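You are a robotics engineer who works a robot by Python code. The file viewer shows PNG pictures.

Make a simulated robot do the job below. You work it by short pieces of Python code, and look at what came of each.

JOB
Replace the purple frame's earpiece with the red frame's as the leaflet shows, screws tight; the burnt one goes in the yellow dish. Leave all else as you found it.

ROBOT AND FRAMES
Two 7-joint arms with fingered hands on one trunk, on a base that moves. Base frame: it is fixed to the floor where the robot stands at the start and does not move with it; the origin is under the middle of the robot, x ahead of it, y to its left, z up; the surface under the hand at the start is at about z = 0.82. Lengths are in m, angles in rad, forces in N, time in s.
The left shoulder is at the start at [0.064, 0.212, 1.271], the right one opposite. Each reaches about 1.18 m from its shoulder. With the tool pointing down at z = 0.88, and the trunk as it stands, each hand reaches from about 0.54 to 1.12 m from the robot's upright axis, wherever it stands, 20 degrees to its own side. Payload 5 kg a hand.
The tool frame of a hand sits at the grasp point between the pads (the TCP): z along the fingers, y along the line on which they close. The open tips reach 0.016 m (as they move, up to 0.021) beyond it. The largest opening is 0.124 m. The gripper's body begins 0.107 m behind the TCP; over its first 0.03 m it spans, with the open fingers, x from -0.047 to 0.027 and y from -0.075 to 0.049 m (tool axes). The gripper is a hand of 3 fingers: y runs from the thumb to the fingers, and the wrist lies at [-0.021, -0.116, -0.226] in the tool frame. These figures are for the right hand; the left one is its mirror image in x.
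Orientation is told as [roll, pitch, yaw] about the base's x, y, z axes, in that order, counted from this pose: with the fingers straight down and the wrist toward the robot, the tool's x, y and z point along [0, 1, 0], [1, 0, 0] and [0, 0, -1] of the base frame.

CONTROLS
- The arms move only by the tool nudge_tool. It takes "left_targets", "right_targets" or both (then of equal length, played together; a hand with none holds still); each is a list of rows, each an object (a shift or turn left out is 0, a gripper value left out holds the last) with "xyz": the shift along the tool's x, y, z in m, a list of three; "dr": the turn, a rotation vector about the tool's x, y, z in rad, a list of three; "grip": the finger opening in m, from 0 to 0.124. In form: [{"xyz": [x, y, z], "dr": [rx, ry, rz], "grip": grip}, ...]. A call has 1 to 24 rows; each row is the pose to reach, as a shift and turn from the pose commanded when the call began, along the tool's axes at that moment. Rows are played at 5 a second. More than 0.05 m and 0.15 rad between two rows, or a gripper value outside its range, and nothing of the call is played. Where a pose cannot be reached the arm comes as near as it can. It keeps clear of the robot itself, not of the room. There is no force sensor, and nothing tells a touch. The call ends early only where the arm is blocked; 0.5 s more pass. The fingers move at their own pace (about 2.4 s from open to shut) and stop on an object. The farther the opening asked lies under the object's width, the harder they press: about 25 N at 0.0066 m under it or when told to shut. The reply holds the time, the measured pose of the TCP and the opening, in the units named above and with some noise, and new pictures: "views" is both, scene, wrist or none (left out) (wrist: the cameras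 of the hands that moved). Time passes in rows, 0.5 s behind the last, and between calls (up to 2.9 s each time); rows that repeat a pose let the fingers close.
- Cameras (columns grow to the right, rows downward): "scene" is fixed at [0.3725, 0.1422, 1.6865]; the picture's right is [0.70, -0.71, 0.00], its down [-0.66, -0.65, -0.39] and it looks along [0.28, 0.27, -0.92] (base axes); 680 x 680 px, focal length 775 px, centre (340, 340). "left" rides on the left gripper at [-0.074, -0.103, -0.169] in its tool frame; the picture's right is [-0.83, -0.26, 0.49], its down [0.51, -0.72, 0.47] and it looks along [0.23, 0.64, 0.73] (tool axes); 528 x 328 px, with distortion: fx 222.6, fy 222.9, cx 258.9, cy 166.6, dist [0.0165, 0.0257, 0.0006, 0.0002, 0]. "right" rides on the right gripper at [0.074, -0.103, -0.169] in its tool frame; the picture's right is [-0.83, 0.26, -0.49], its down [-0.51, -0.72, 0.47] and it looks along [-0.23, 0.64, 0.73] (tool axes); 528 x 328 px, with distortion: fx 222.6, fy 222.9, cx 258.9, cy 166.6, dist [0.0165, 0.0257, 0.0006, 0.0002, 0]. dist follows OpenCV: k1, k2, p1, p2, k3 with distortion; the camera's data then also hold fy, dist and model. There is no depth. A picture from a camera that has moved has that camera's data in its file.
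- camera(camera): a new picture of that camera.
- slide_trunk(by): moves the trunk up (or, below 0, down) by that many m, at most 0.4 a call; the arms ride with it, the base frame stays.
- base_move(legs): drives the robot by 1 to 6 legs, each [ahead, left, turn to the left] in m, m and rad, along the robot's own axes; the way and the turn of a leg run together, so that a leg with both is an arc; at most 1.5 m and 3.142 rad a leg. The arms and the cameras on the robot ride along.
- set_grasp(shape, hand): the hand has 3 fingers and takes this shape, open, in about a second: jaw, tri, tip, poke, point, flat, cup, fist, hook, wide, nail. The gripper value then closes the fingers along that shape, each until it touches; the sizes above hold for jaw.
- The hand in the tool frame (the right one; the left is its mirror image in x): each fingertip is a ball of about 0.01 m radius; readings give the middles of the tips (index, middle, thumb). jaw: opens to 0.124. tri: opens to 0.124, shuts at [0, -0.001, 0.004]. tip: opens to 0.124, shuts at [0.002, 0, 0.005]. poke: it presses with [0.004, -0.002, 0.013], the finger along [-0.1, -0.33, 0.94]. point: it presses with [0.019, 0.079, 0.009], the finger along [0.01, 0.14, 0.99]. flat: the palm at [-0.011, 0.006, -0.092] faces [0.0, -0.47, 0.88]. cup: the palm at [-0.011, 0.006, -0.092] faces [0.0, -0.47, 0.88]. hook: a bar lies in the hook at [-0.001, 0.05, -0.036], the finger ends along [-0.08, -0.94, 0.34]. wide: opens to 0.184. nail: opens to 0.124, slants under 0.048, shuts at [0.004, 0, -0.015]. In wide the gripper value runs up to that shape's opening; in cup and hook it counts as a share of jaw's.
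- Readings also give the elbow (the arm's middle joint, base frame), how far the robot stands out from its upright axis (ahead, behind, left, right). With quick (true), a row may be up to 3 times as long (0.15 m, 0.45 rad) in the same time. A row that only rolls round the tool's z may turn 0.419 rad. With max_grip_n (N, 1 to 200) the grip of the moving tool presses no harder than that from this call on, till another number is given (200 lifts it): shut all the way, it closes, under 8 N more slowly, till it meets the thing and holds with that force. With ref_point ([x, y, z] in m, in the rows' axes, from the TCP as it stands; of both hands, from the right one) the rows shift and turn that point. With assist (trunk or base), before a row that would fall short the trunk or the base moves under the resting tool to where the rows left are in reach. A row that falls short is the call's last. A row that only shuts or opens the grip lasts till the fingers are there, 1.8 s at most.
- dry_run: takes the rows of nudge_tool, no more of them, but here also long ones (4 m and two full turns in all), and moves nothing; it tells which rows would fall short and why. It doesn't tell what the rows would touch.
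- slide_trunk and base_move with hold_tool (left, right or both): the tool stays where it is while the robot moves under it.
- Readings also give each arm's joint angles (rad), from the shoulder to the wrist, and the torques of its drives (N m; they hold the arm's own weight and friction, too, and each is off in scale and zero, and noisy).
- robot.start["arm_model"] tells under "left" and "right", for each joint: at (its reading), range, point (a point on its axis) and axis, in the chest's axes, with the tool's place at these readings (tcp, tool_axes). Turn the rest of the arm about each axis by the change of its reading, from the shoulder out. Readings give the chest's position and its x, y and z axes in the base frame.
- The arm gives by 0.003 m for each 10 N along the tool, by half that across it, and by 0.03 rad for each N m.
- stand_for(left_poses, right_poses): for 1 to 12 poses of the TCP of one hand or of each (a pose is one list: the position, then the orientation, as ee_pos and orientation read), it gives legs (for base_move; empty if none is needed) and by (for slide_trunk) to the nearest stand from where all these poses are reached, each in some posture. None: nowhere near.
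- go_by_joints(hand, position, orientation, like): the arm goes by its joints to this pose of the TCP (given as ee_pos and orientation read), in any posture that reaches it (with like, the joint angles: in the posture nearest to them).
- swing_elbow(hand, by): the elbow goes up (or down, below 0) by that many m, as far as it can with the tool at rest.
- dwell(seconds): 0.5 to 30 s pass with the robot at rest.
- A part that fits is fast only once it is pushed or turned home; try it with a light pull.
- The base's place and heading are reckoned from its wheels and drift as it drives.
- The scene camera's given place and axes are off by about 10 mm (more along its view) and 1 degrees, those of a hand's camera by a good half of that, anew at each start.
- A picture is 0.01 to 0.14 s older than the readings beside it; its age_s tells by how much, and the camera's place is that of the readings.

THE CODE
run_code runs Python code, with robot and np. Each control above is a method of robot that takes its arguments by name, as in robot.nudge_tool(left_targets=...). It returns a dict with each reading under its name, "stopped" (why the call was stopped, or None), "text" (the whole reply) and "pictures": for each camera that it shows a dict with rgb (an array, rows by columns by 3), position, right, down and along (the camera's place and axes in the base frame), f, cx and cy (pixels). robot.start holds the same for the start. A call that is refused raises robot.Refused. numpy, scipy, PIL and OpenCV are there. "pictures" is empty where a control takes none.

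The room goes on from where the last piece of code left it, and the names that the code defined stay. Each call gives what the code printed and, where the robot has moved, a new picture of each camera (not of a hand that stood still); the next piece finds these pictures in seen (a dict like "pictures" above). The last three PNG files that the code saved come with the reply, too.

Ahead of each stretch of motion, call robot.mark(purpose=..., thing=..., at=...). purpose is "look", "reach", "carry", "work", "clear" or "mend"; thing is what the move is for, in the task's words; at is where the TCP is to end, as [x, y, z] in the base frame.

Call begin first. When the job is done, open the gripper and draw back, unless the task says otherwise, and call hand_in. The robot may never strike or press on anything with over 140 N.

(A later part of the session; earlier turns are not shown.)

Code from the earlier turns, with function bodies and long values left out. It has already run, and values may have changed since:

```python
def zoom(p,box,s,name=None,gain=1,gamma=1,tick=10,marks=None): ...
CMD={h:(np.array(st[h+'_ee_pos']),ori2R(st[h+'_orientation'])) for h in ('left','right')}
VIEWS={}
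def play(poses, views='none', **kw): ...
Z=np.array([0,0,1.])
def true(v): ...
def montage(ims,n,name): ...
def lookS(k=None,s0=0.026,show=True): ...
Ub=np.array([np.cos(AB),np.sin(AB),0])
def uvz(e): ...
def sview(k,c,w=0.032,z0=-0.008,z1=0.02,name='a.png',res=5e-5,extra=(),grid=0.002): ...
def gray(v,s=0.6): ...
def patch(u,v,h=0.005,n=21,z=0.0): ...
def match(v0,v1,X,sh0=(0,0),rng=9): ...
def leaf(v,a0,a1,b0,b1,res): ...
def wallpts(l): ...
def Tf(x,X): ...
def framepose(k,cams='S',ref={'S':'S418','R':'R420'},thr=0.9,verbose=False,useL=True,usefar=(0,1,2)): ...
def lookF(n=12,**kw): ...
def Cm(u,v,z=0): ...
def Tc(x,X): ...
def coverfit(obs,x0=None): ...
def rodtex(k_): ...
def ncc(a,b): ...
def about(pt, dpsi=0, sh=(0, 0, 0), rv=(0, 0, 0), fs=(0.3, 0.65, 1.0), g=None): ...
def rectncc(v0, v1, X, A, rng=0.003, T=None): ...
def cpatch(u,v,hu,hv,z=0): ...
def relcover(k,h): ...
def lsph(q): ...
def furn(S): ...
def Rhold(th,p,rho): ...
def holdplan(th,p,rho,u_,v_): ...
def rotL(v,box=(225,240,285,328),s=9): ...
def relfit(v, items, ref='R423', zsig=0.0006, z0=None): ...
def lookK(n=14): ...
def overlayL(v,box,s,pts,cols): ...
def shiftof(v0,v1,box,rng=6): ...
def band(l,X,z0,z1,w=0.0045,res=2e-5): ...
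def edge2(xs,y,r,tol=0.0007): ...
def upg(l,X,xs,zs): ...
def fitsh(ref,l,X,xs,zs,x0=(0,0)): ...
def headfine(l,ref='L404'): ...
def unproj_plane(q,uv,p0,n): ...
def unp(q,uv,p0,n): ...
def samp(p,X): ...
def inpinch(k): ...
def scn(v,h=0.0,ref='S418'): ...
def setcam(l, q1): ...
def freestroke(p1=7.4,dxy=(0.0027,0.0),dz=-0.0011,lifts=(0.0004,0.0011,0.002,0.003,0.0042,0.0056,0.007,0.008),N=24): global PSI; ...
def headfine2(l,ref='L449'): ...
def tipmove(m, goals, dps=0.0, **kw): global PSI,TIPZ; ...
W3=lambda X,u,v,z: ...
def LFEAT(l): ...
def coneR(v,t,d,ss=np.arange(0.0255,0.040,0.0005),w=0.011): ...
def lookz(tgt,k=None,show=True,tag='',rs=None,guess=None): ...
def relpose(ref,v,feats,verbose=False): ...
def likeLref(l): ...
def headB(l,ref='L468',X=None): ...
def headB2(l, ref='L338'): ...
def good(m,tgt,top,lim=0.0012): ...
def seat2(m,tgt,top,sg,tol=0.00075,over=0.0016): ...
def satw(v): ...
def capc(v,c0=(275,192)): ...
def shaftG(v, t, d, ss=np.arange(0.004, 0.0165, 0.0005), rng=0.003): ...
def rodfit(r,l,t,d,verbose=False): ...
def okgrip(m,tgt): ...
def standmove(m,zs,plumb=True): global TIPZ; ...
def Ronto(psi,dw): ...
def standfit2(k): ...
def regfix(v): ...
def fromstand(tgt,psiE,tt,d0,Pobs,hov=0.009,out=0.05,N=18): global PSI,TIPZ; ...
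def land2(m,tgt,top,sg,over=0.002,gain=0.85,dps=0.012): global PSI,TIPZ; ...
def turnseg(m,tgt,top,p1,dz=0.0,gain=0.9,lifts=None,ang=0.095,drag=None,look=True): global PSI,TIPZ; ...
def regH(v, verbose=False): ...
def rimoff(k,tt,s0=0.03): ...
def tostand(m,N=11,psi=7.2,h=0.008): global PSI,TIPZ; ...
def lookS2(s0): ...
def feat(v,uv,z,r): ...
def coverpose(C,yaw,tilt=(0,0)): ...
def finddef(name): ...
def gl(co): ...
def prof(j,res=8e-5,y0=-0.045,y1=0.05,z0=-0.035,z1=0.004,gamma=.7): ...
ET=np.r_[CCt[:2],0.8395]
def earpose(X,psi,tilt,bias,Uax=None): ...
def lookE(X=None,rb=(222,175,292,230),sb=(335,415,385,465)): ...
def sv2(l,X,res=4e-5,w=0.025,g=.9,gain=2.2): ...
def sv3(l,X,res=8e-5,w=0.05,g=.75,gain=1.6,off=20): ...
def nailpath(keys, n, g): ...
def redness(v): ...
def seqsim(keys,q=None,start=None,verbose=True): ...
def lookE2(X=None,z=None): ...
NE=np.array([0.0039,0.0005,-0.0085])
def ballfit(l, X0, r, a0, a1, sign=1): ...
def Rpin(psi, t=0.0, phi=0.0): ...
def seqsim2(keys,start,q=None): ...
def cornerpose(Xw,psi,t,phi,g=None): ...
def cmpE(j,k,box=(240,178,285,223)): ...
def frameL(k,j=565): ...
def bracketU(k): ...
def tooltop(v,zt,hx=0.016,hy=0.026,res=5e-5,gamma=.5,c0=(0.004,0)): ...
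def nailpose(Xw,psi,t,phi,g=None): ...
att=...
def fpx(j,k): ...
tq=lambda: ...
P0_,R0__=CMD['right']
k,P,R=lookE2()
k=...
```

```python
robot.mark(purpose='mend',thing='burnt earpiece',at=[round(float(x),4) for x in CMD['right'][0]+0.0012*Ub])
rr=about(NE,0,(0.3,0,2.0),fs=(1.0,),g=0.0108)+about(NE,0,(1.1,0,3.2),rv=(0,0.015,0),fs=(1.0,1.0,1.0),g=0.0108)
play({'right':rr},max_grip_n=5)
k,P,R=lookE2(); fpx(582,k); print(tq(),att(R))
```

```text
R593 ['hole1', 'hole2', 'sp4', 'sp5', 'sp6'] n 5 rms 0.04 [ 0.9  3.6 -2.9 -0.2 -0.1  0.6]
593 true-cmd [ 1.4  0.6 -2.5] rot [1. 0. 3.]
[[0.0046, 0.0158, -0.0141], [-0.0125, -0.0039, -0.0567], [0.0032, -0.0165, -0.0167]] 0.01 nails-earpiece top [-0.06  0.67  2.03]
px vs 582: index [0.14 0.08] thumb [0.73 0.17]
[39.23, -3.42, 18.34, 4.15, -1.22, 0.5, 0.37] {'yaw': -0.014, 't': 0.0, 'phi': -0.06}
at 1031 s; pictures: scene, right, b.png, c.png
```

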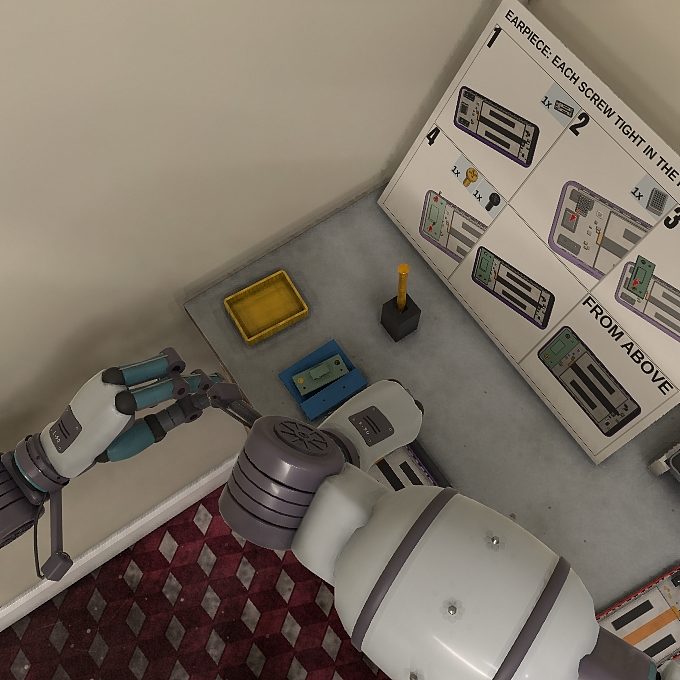

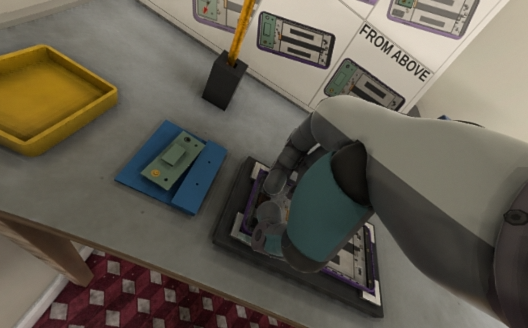

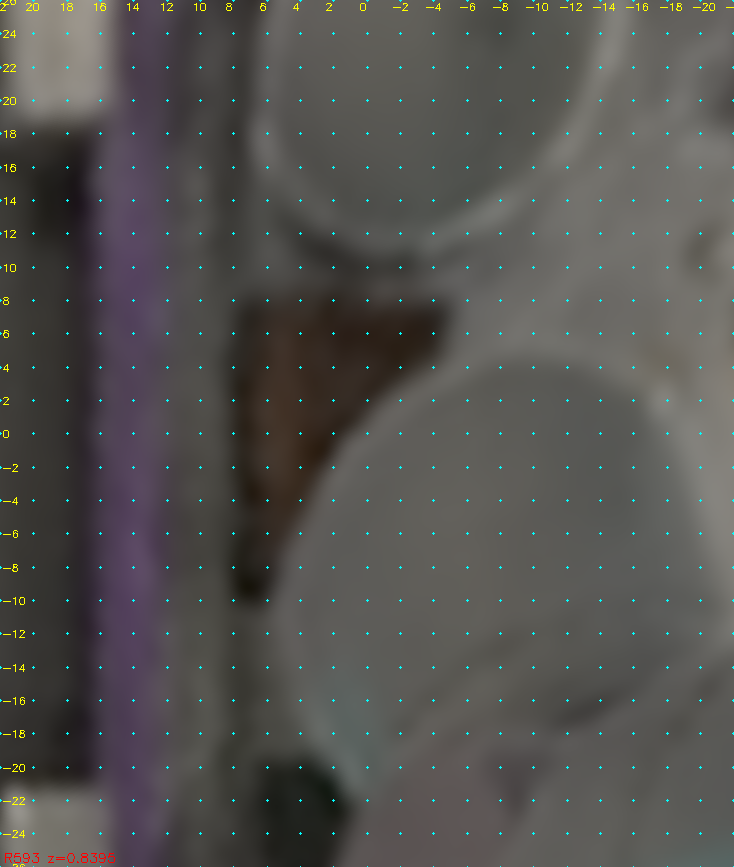

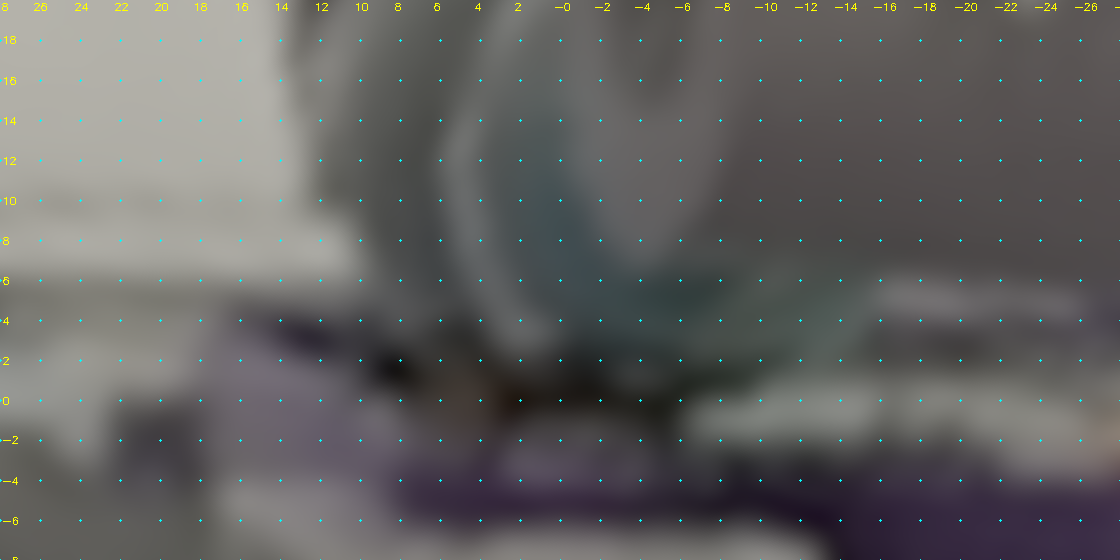

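```python
k,P,R=lookE2(); fpx(582,k); cmpE(582,k)
```

```text
R594 ['hole1', 'hole2', 'sp4', 'sp5', 'sp6'] n 5 rms 0.04 [ 0.9  3.6 -2.9 -0.2 -0.   0.5]
594 true-cmd [ 1.4  0.6 -2.4] rot [1. 0. 3.]
[[0.0046, 0.0158, -0.0141], [-0.0125, -0.0039, -0.0567], [0.0032, -0.0165, -0.0167]] 0.01 nails-earpiece top [-0.08  0.67  2.06]
px vs 582: index [0.14 0.08] thumb [0.73 0.16]
R px vs 547: index (array([ 0.37, -1.03]), np.float64(0.928)) thumb (array([0.22, 0.61]), np.float64(0.984))
at 1031 s; pictures: b.png, c.png, a.png
```

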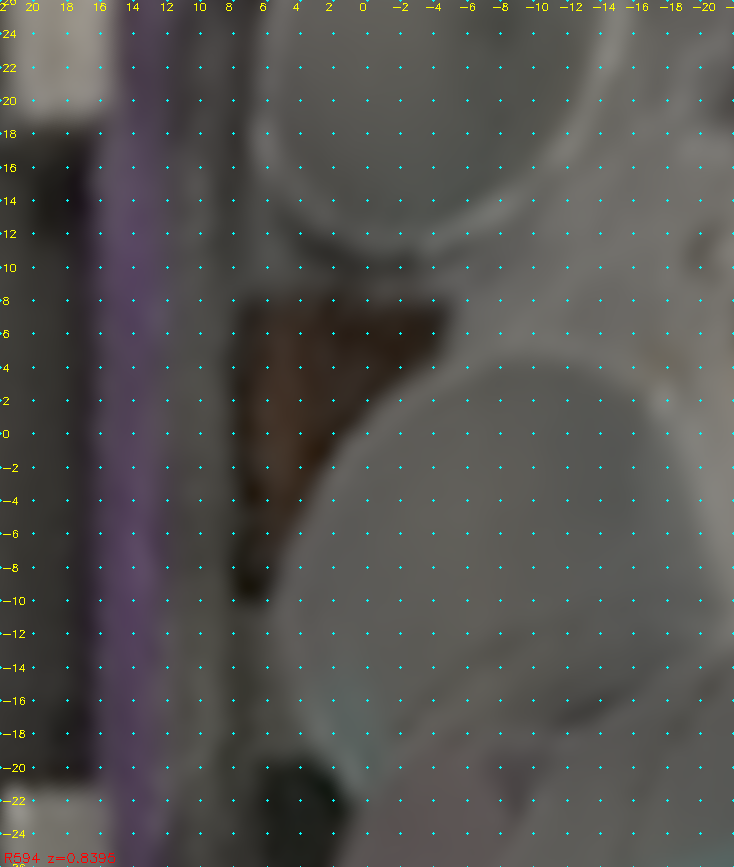

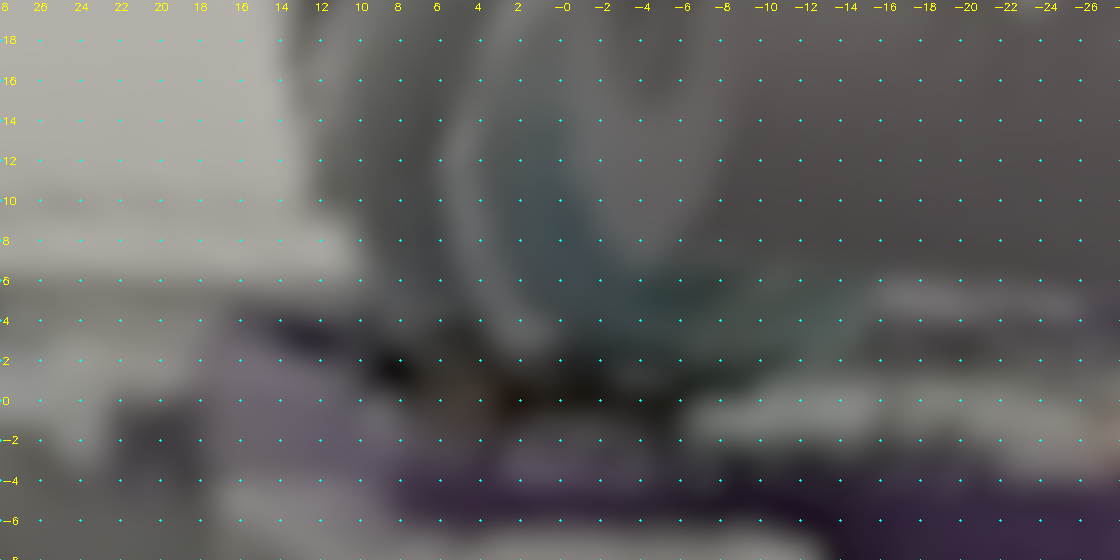

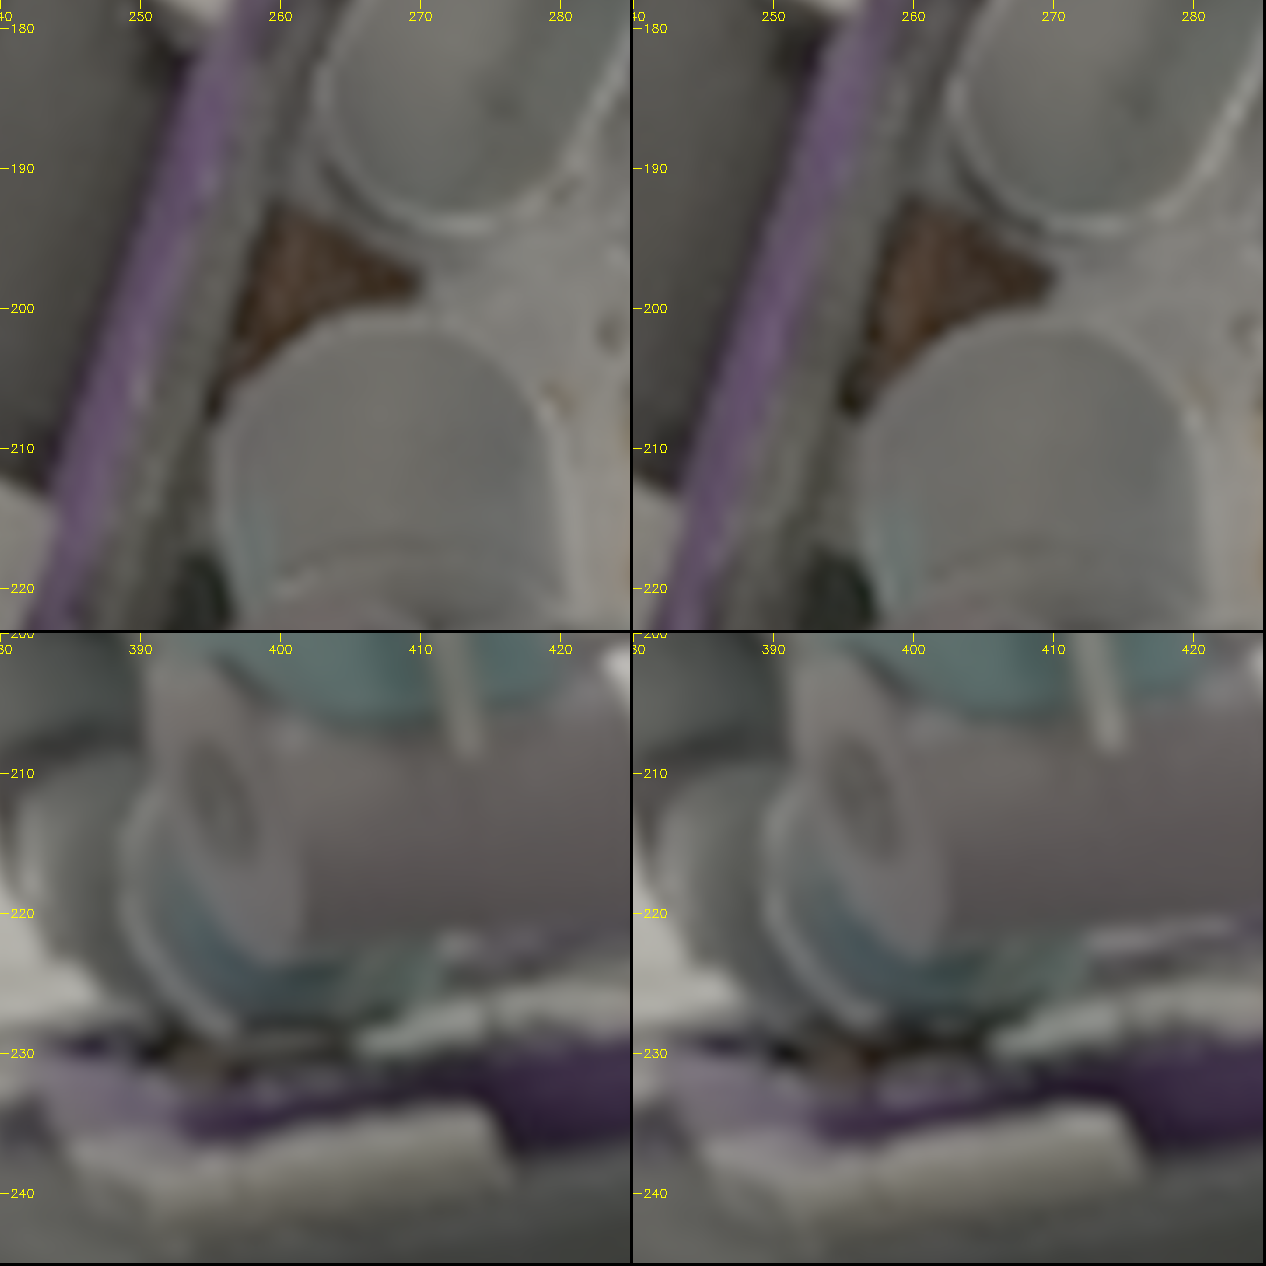

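```python
robot.mark(purpose='reach',thing='burnt earpiece',at=[round(float(x),4) for x in CMD['right'][0]-0.004*Z])
play({'right':about(NE,0,(0.7,0,-1.0),fs=(1.0,))+about(NE,0,(0.7,0,-4.0),fs=(1.0,))})
k,P,R=lookE2(); fpx(582,k); print(tq(),att(R)); cmpE(589,k)
```

```text
R595 ['hole1', 'hole2', 'sp4', 'sp5', 'sp6'] n 5 rms 0.05 [ 0.6  3.  -2.7 -0.2  0.2  0.1]
595 true-cmd [ 1.7  0.  -1.2] rot [ 1. -2.  2.]
[[0.0058, 0.0152, -0.0154], [-0.0125, -0.0039, -0.0567], [0.0032, -0.0165, -0.0167]] 0.0103 nails-earpiece top [ 0.99  0.16 -0.71]
px vs 582: index [ 0.29 -0.08] thumb [0.69 0.29]
[38.33, -3.69, 17.02, 2.94, -0.78, 0.5, 0.22] {'yaw': -0.014, 't': 0.002, 'phi': -0.061}
R px vs 547: index (array([ 0.58, -1.24]), np.float64(0.922)) thumb (array([0.13, 0.76]), np.float64(0.983))
at 1031 s; pictures: scene, b.png, c.png, a.png
```

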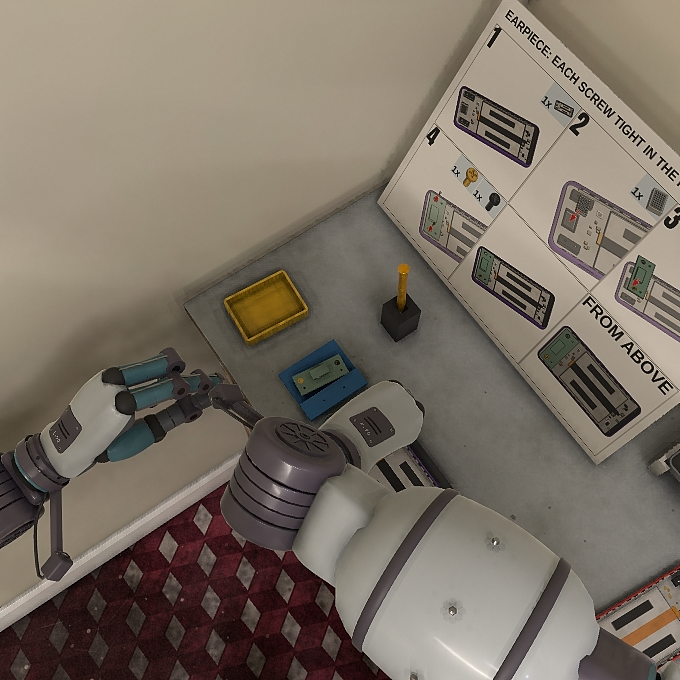

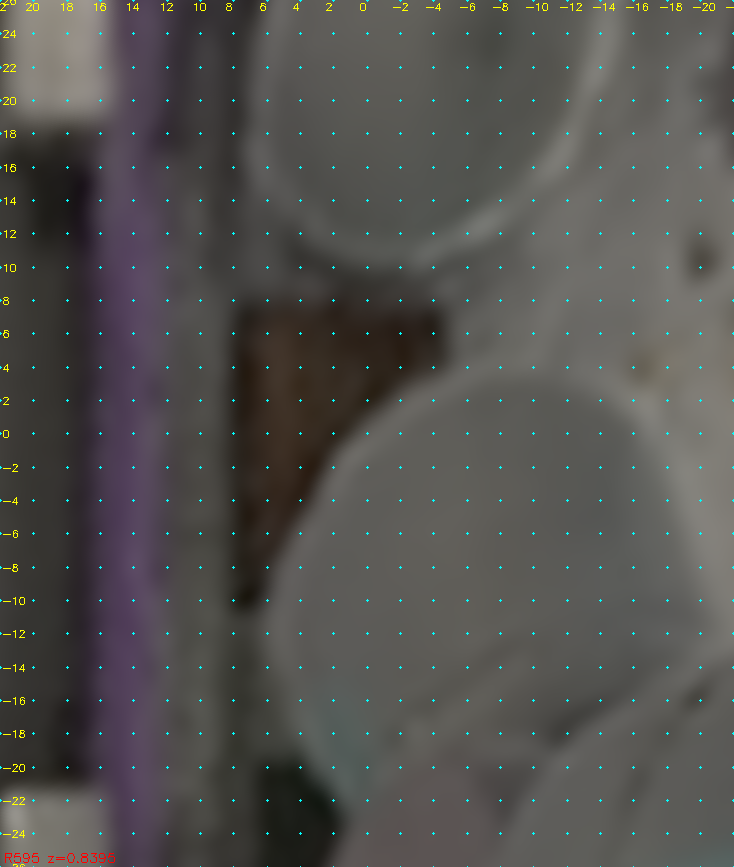

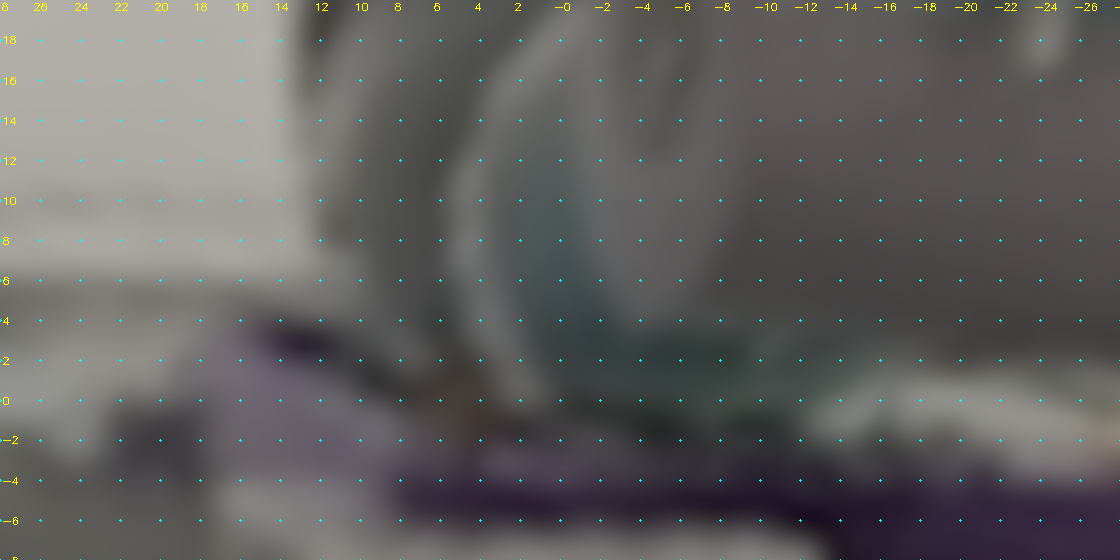

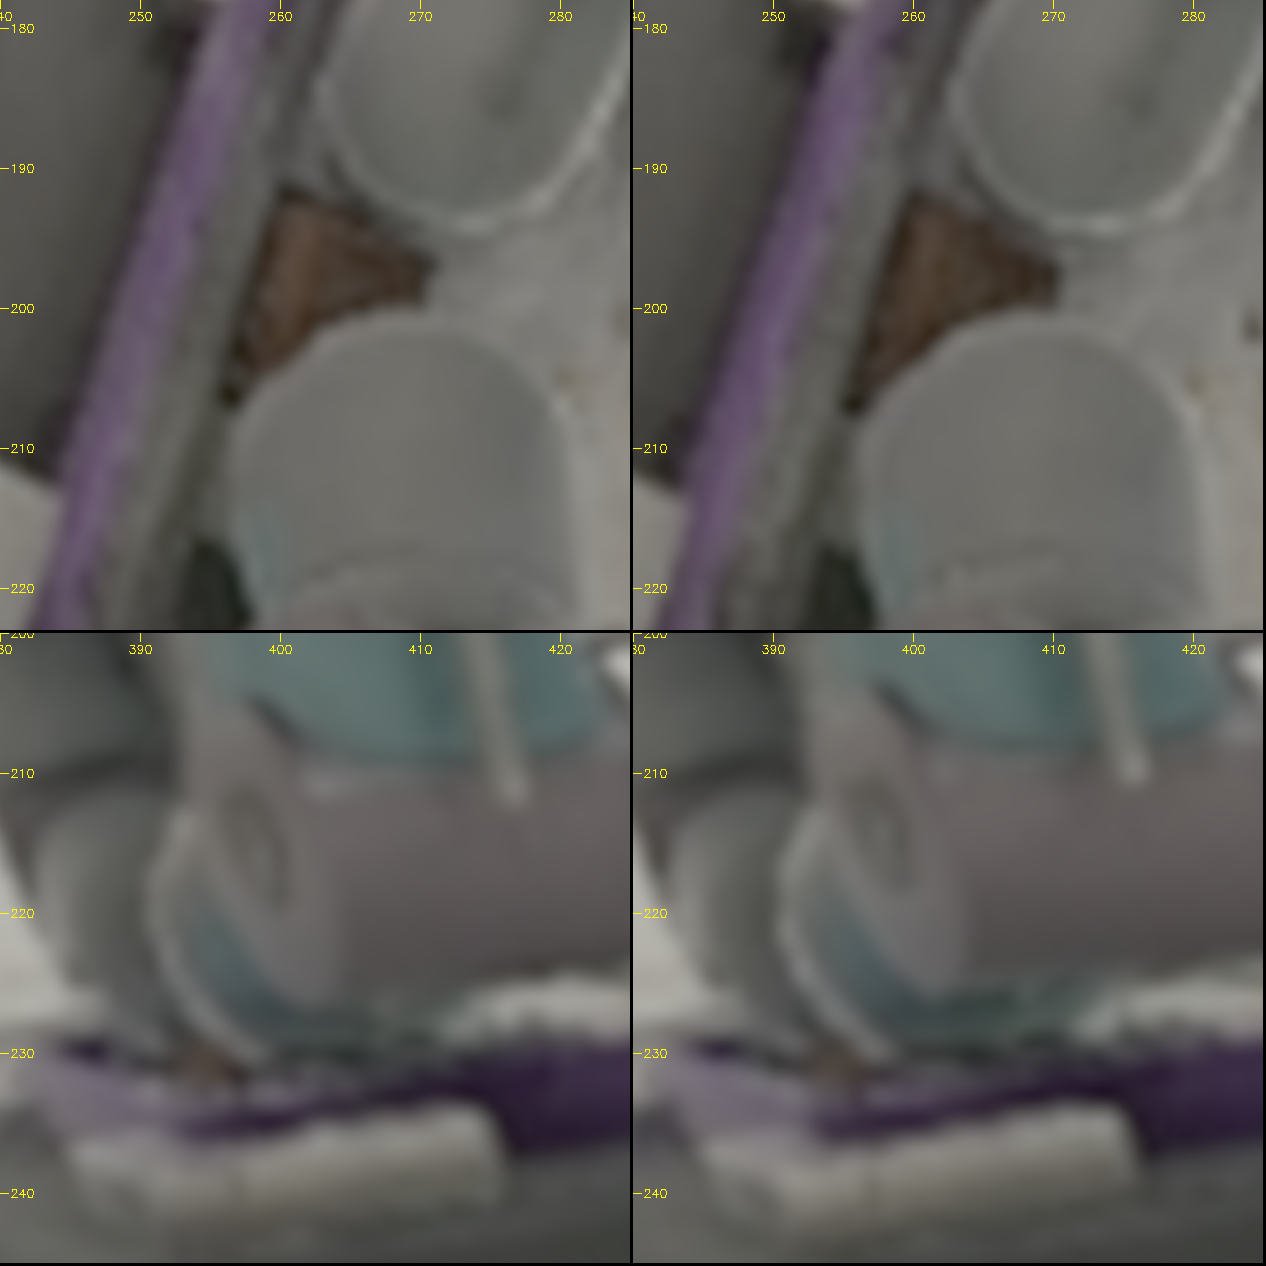

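```python
robot.mark(purpose='work',thing='burnt earpiece',at=[round(float(x),4) for x in CMD['right'][0]])
P0_,R0__=CMD['right']; play({'right':[(P0_,R0__,0.0)]},max_grip_n=3)
k,P,R=lookE2(); fpx(582,k); fpx(595,k); print(tq(),att(R)); cmpE(595,k); print(bracketU(k))
```

```text
R596 ['hole1', 'hole2', 'sp4', 'sp5', 'sp6'] n 5 rms 0.04 [ 0.9  3.2 -2.  -0.3 -0.1  0.6]
596 true-cmd [ 2.2 -0.2 -0.5] rot [ 1. -1.  2.]
[[0.0057, 0.009, -0.0148], [-0.0125, -0.0039, -0.0567], [0.0031, -0.0147, -0.0168]] 0.0035 nails-earpiece top [1.59 0.05 0.02]
px vs 582: index [-0.75  3.17] thumb [ 0.91 -0.38]
px vs 595: index [-2.44  5.86] thumb [ 0.22 -0.69]
[38.48, -4.02, 17.34, 3.73, -0.82, 0.48, 0.16] {'yaw': -0.015, 't': 0.001, 'phi': -0.061}
R px vs 547: index (array([-1.86,  4.81]), np.float64(0.872)) thumb (array([0.27, 0.17]), np.float64(0.943))
-21.48692459915831
at 1032 s; pictures: scene, right, b.png, c.png, a.png
```

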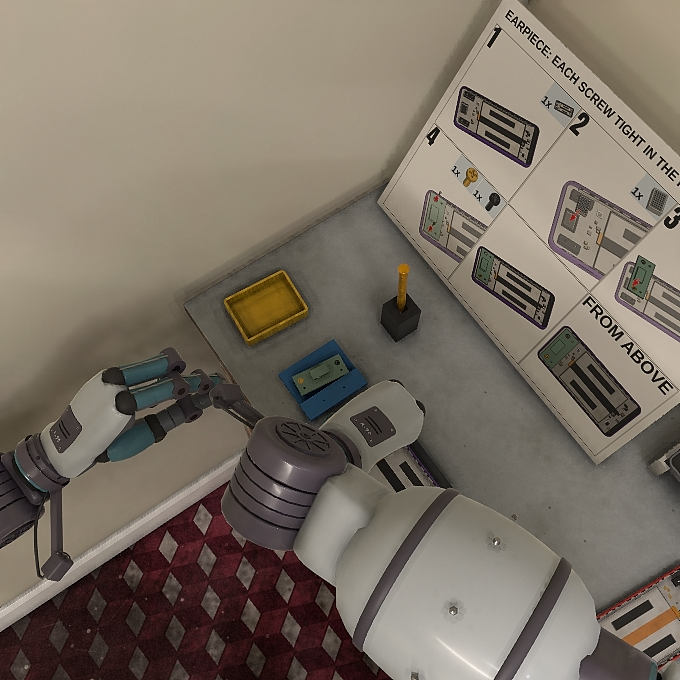

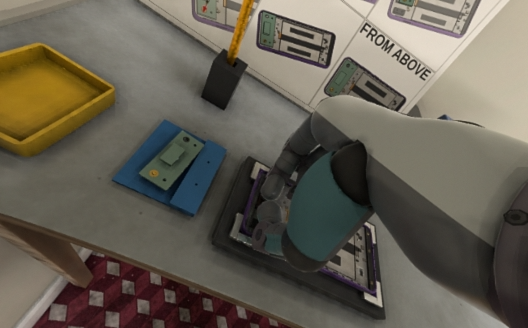

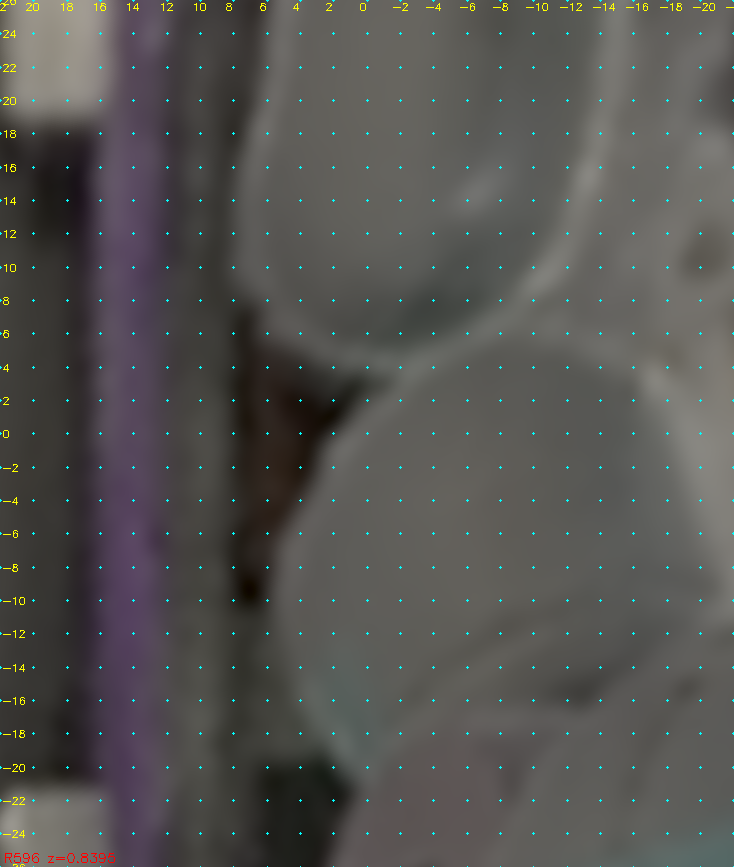

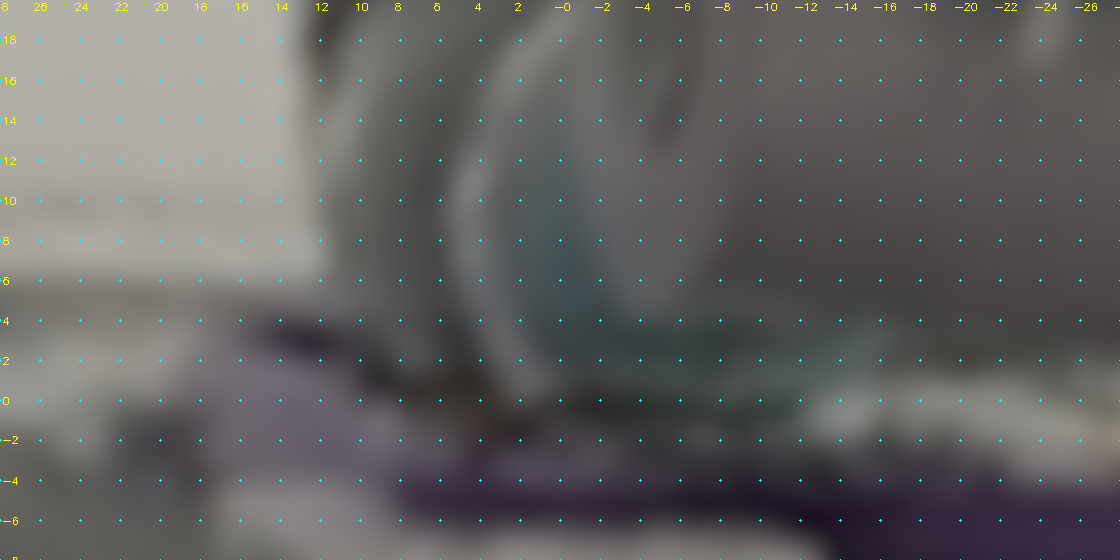

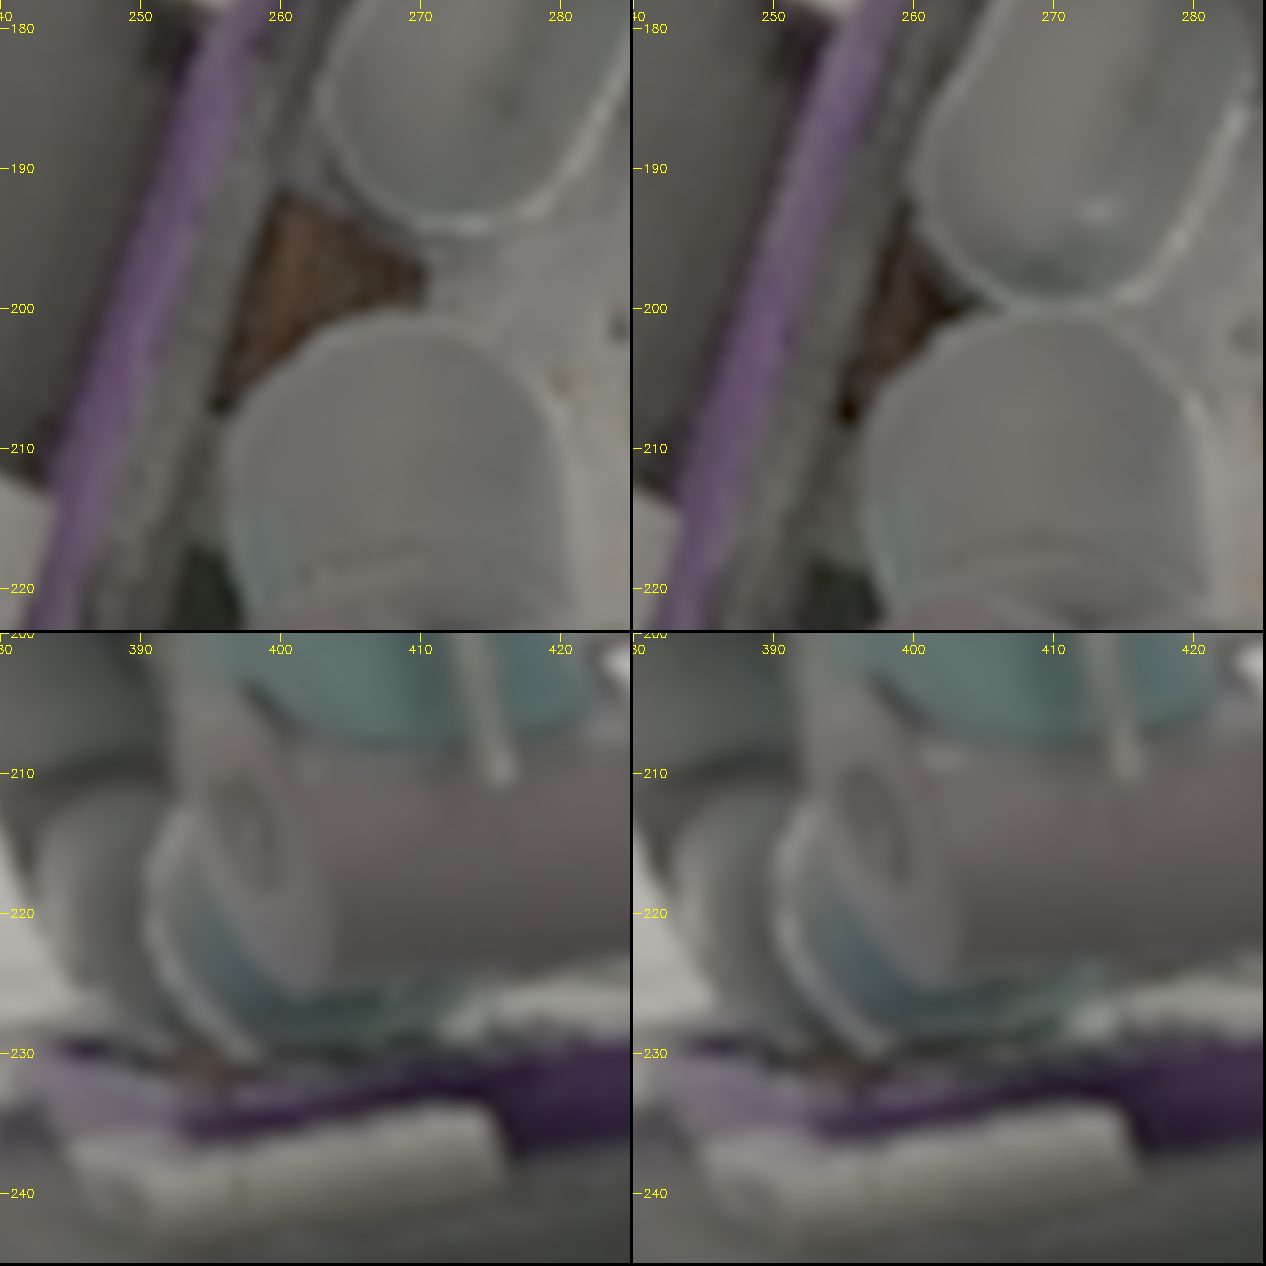

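```python
robot.mark(purpose='mend',thing='burnt earpiece',at=[round(float(x),4) for x in CMD['right'][0]+0.003*Z])
P0_,R0__=CMD['right']
rr=[(P0_,R0__,0.0098)]*2+about(NE,0,(-0.5,0.3,4.2),rv=(-0.06,-0.02,0),fs=(0.5,1.0,1.0),g=0.0098)
play({'right':rr},max_grip_n=5)
k,P,R=lookE2(); fpx(582,k); print(tq(),att(R)); cmpE(582,k)
```

```text
R597 ['hole1', 'hole2', 'sp4', 'sp6'] n 4 rms 0.03 [ 0.8  3.  -2.6 -0.2  0.   0.4]
597 true-cmd [ 1.6 -0.2 -2. ] rot [4. 5. 2.]
[[0.0054, 0.0162, -0.0129], [-0.0125, -0.0039, -0.0567], [0.003, -0.0162, -0.0168]] 0.011 nails-earpiece top [0.49 0.2  2.67]
px vs 582: index [-0.03 -0.07] thumb [0.42 0.61]
[37.83, -4.28, 18.32, 2.88, -0.71, 0.58, 0.47] {'yaw': -0.014, 't': 0.015, 'phi': -0.003}
R px vs 547: index (array([ 0.23, -1.24]), np.float64(0.937)) thumb (array([-0.08,  0.92]), np.float64(0.979))
at 1034 s; pictures: scene, right, b.png, c.png, a.png
```

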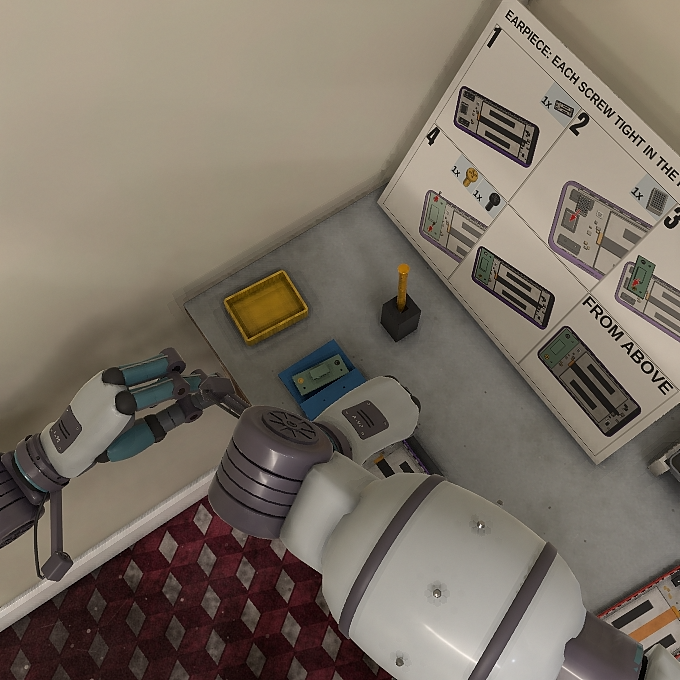

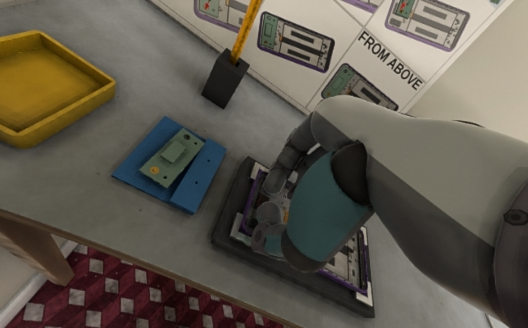

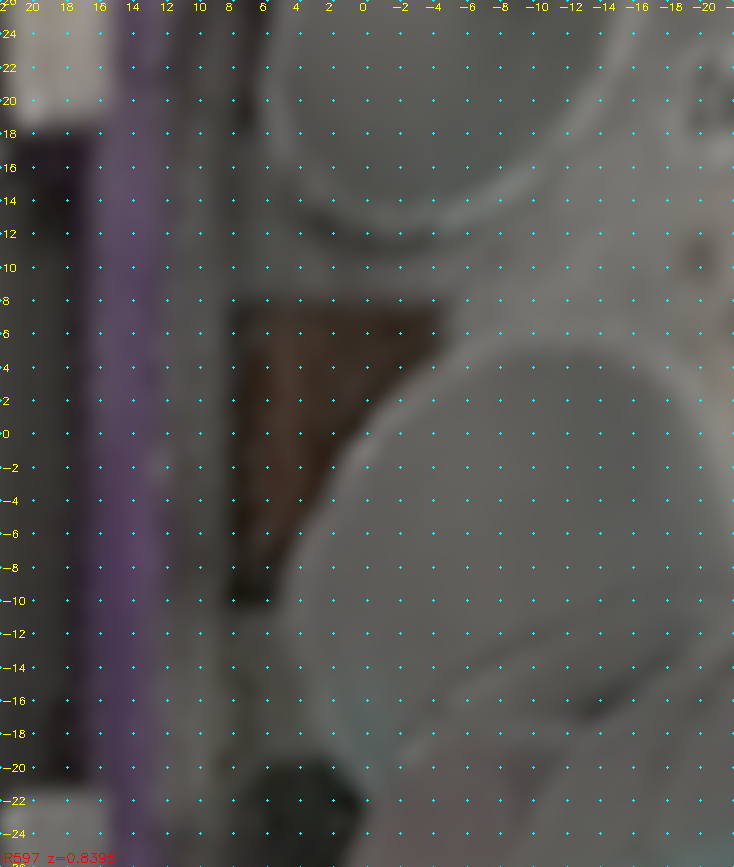

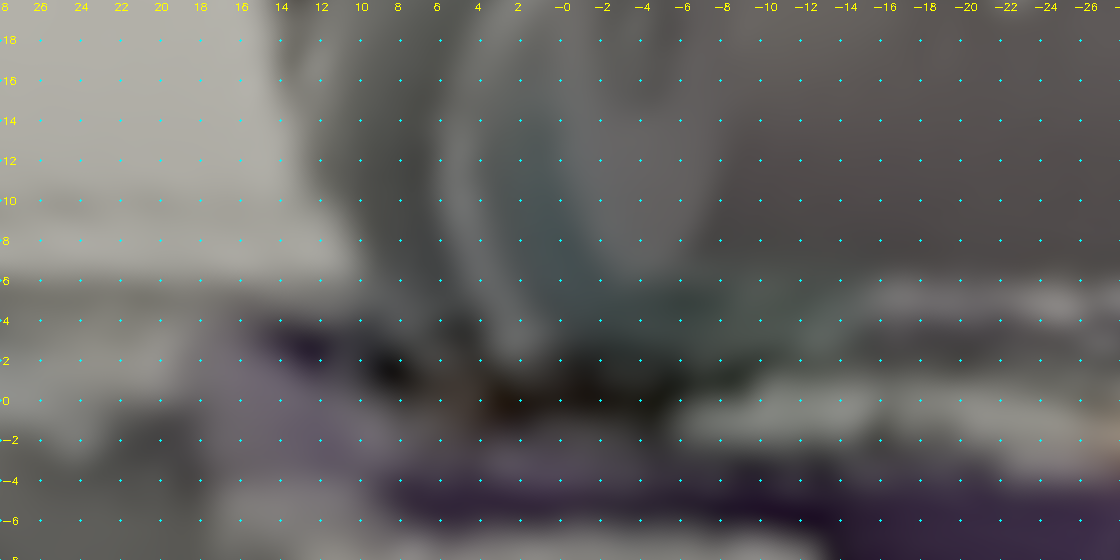

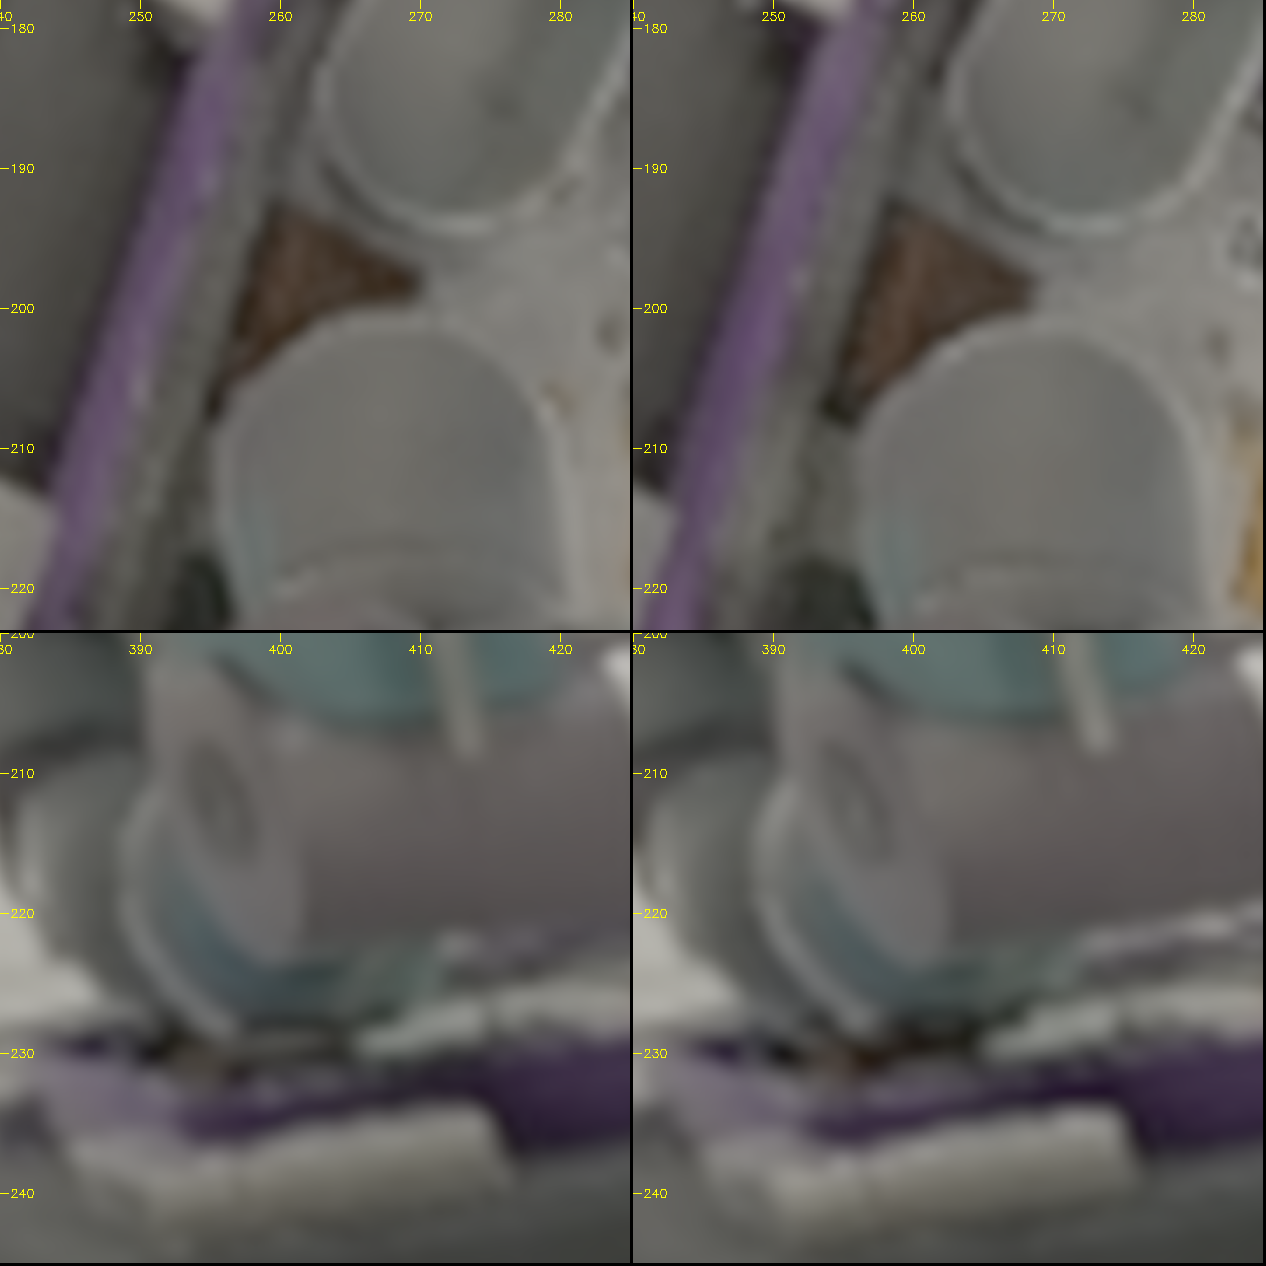

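```python
P0_,R0__=CMD['right']; play({'right':[(P0_,R0__,0.0088)]})
k,P,R=lookE2(); fpx(582,k); print(tq(),att(R)); cmpE(597,k)
```

```text
R598 ['hole1', 'hole2', 'sp4', 'sp5', 'sp6'] n 5 rms 0.04 [ 0.8  3.2 -2.7 -0.3  0.1  0.7]
598 true-cmd [ 1.5  0.1 -2.2] rot [4. 6. 2.]
[[0.0052, 0.0152, -0.0144], [-0.0125, -0.0039, -0.0567], [0.003, -0.0162, -0.0168]] 0.0097 nails-earpiece top [0.36 0.53 2.49]
px vs 582: index [0.1  0.08] thumb [ 0.65 -0.17]
[39.72, -3.31, 18.51, 3.15, -1.02, 0.58, 0.26] {'yaw': -0.013, 't': 0.015, 'phi': -0.003}
R px vs 547: index (array([ 0.35, -1.02]), np.float64(0.94)) thumb (array([0.16, 0.21]), np.float64(0.982))
at 1035 s; pictures: scene, b.png, c.png, a.png
```

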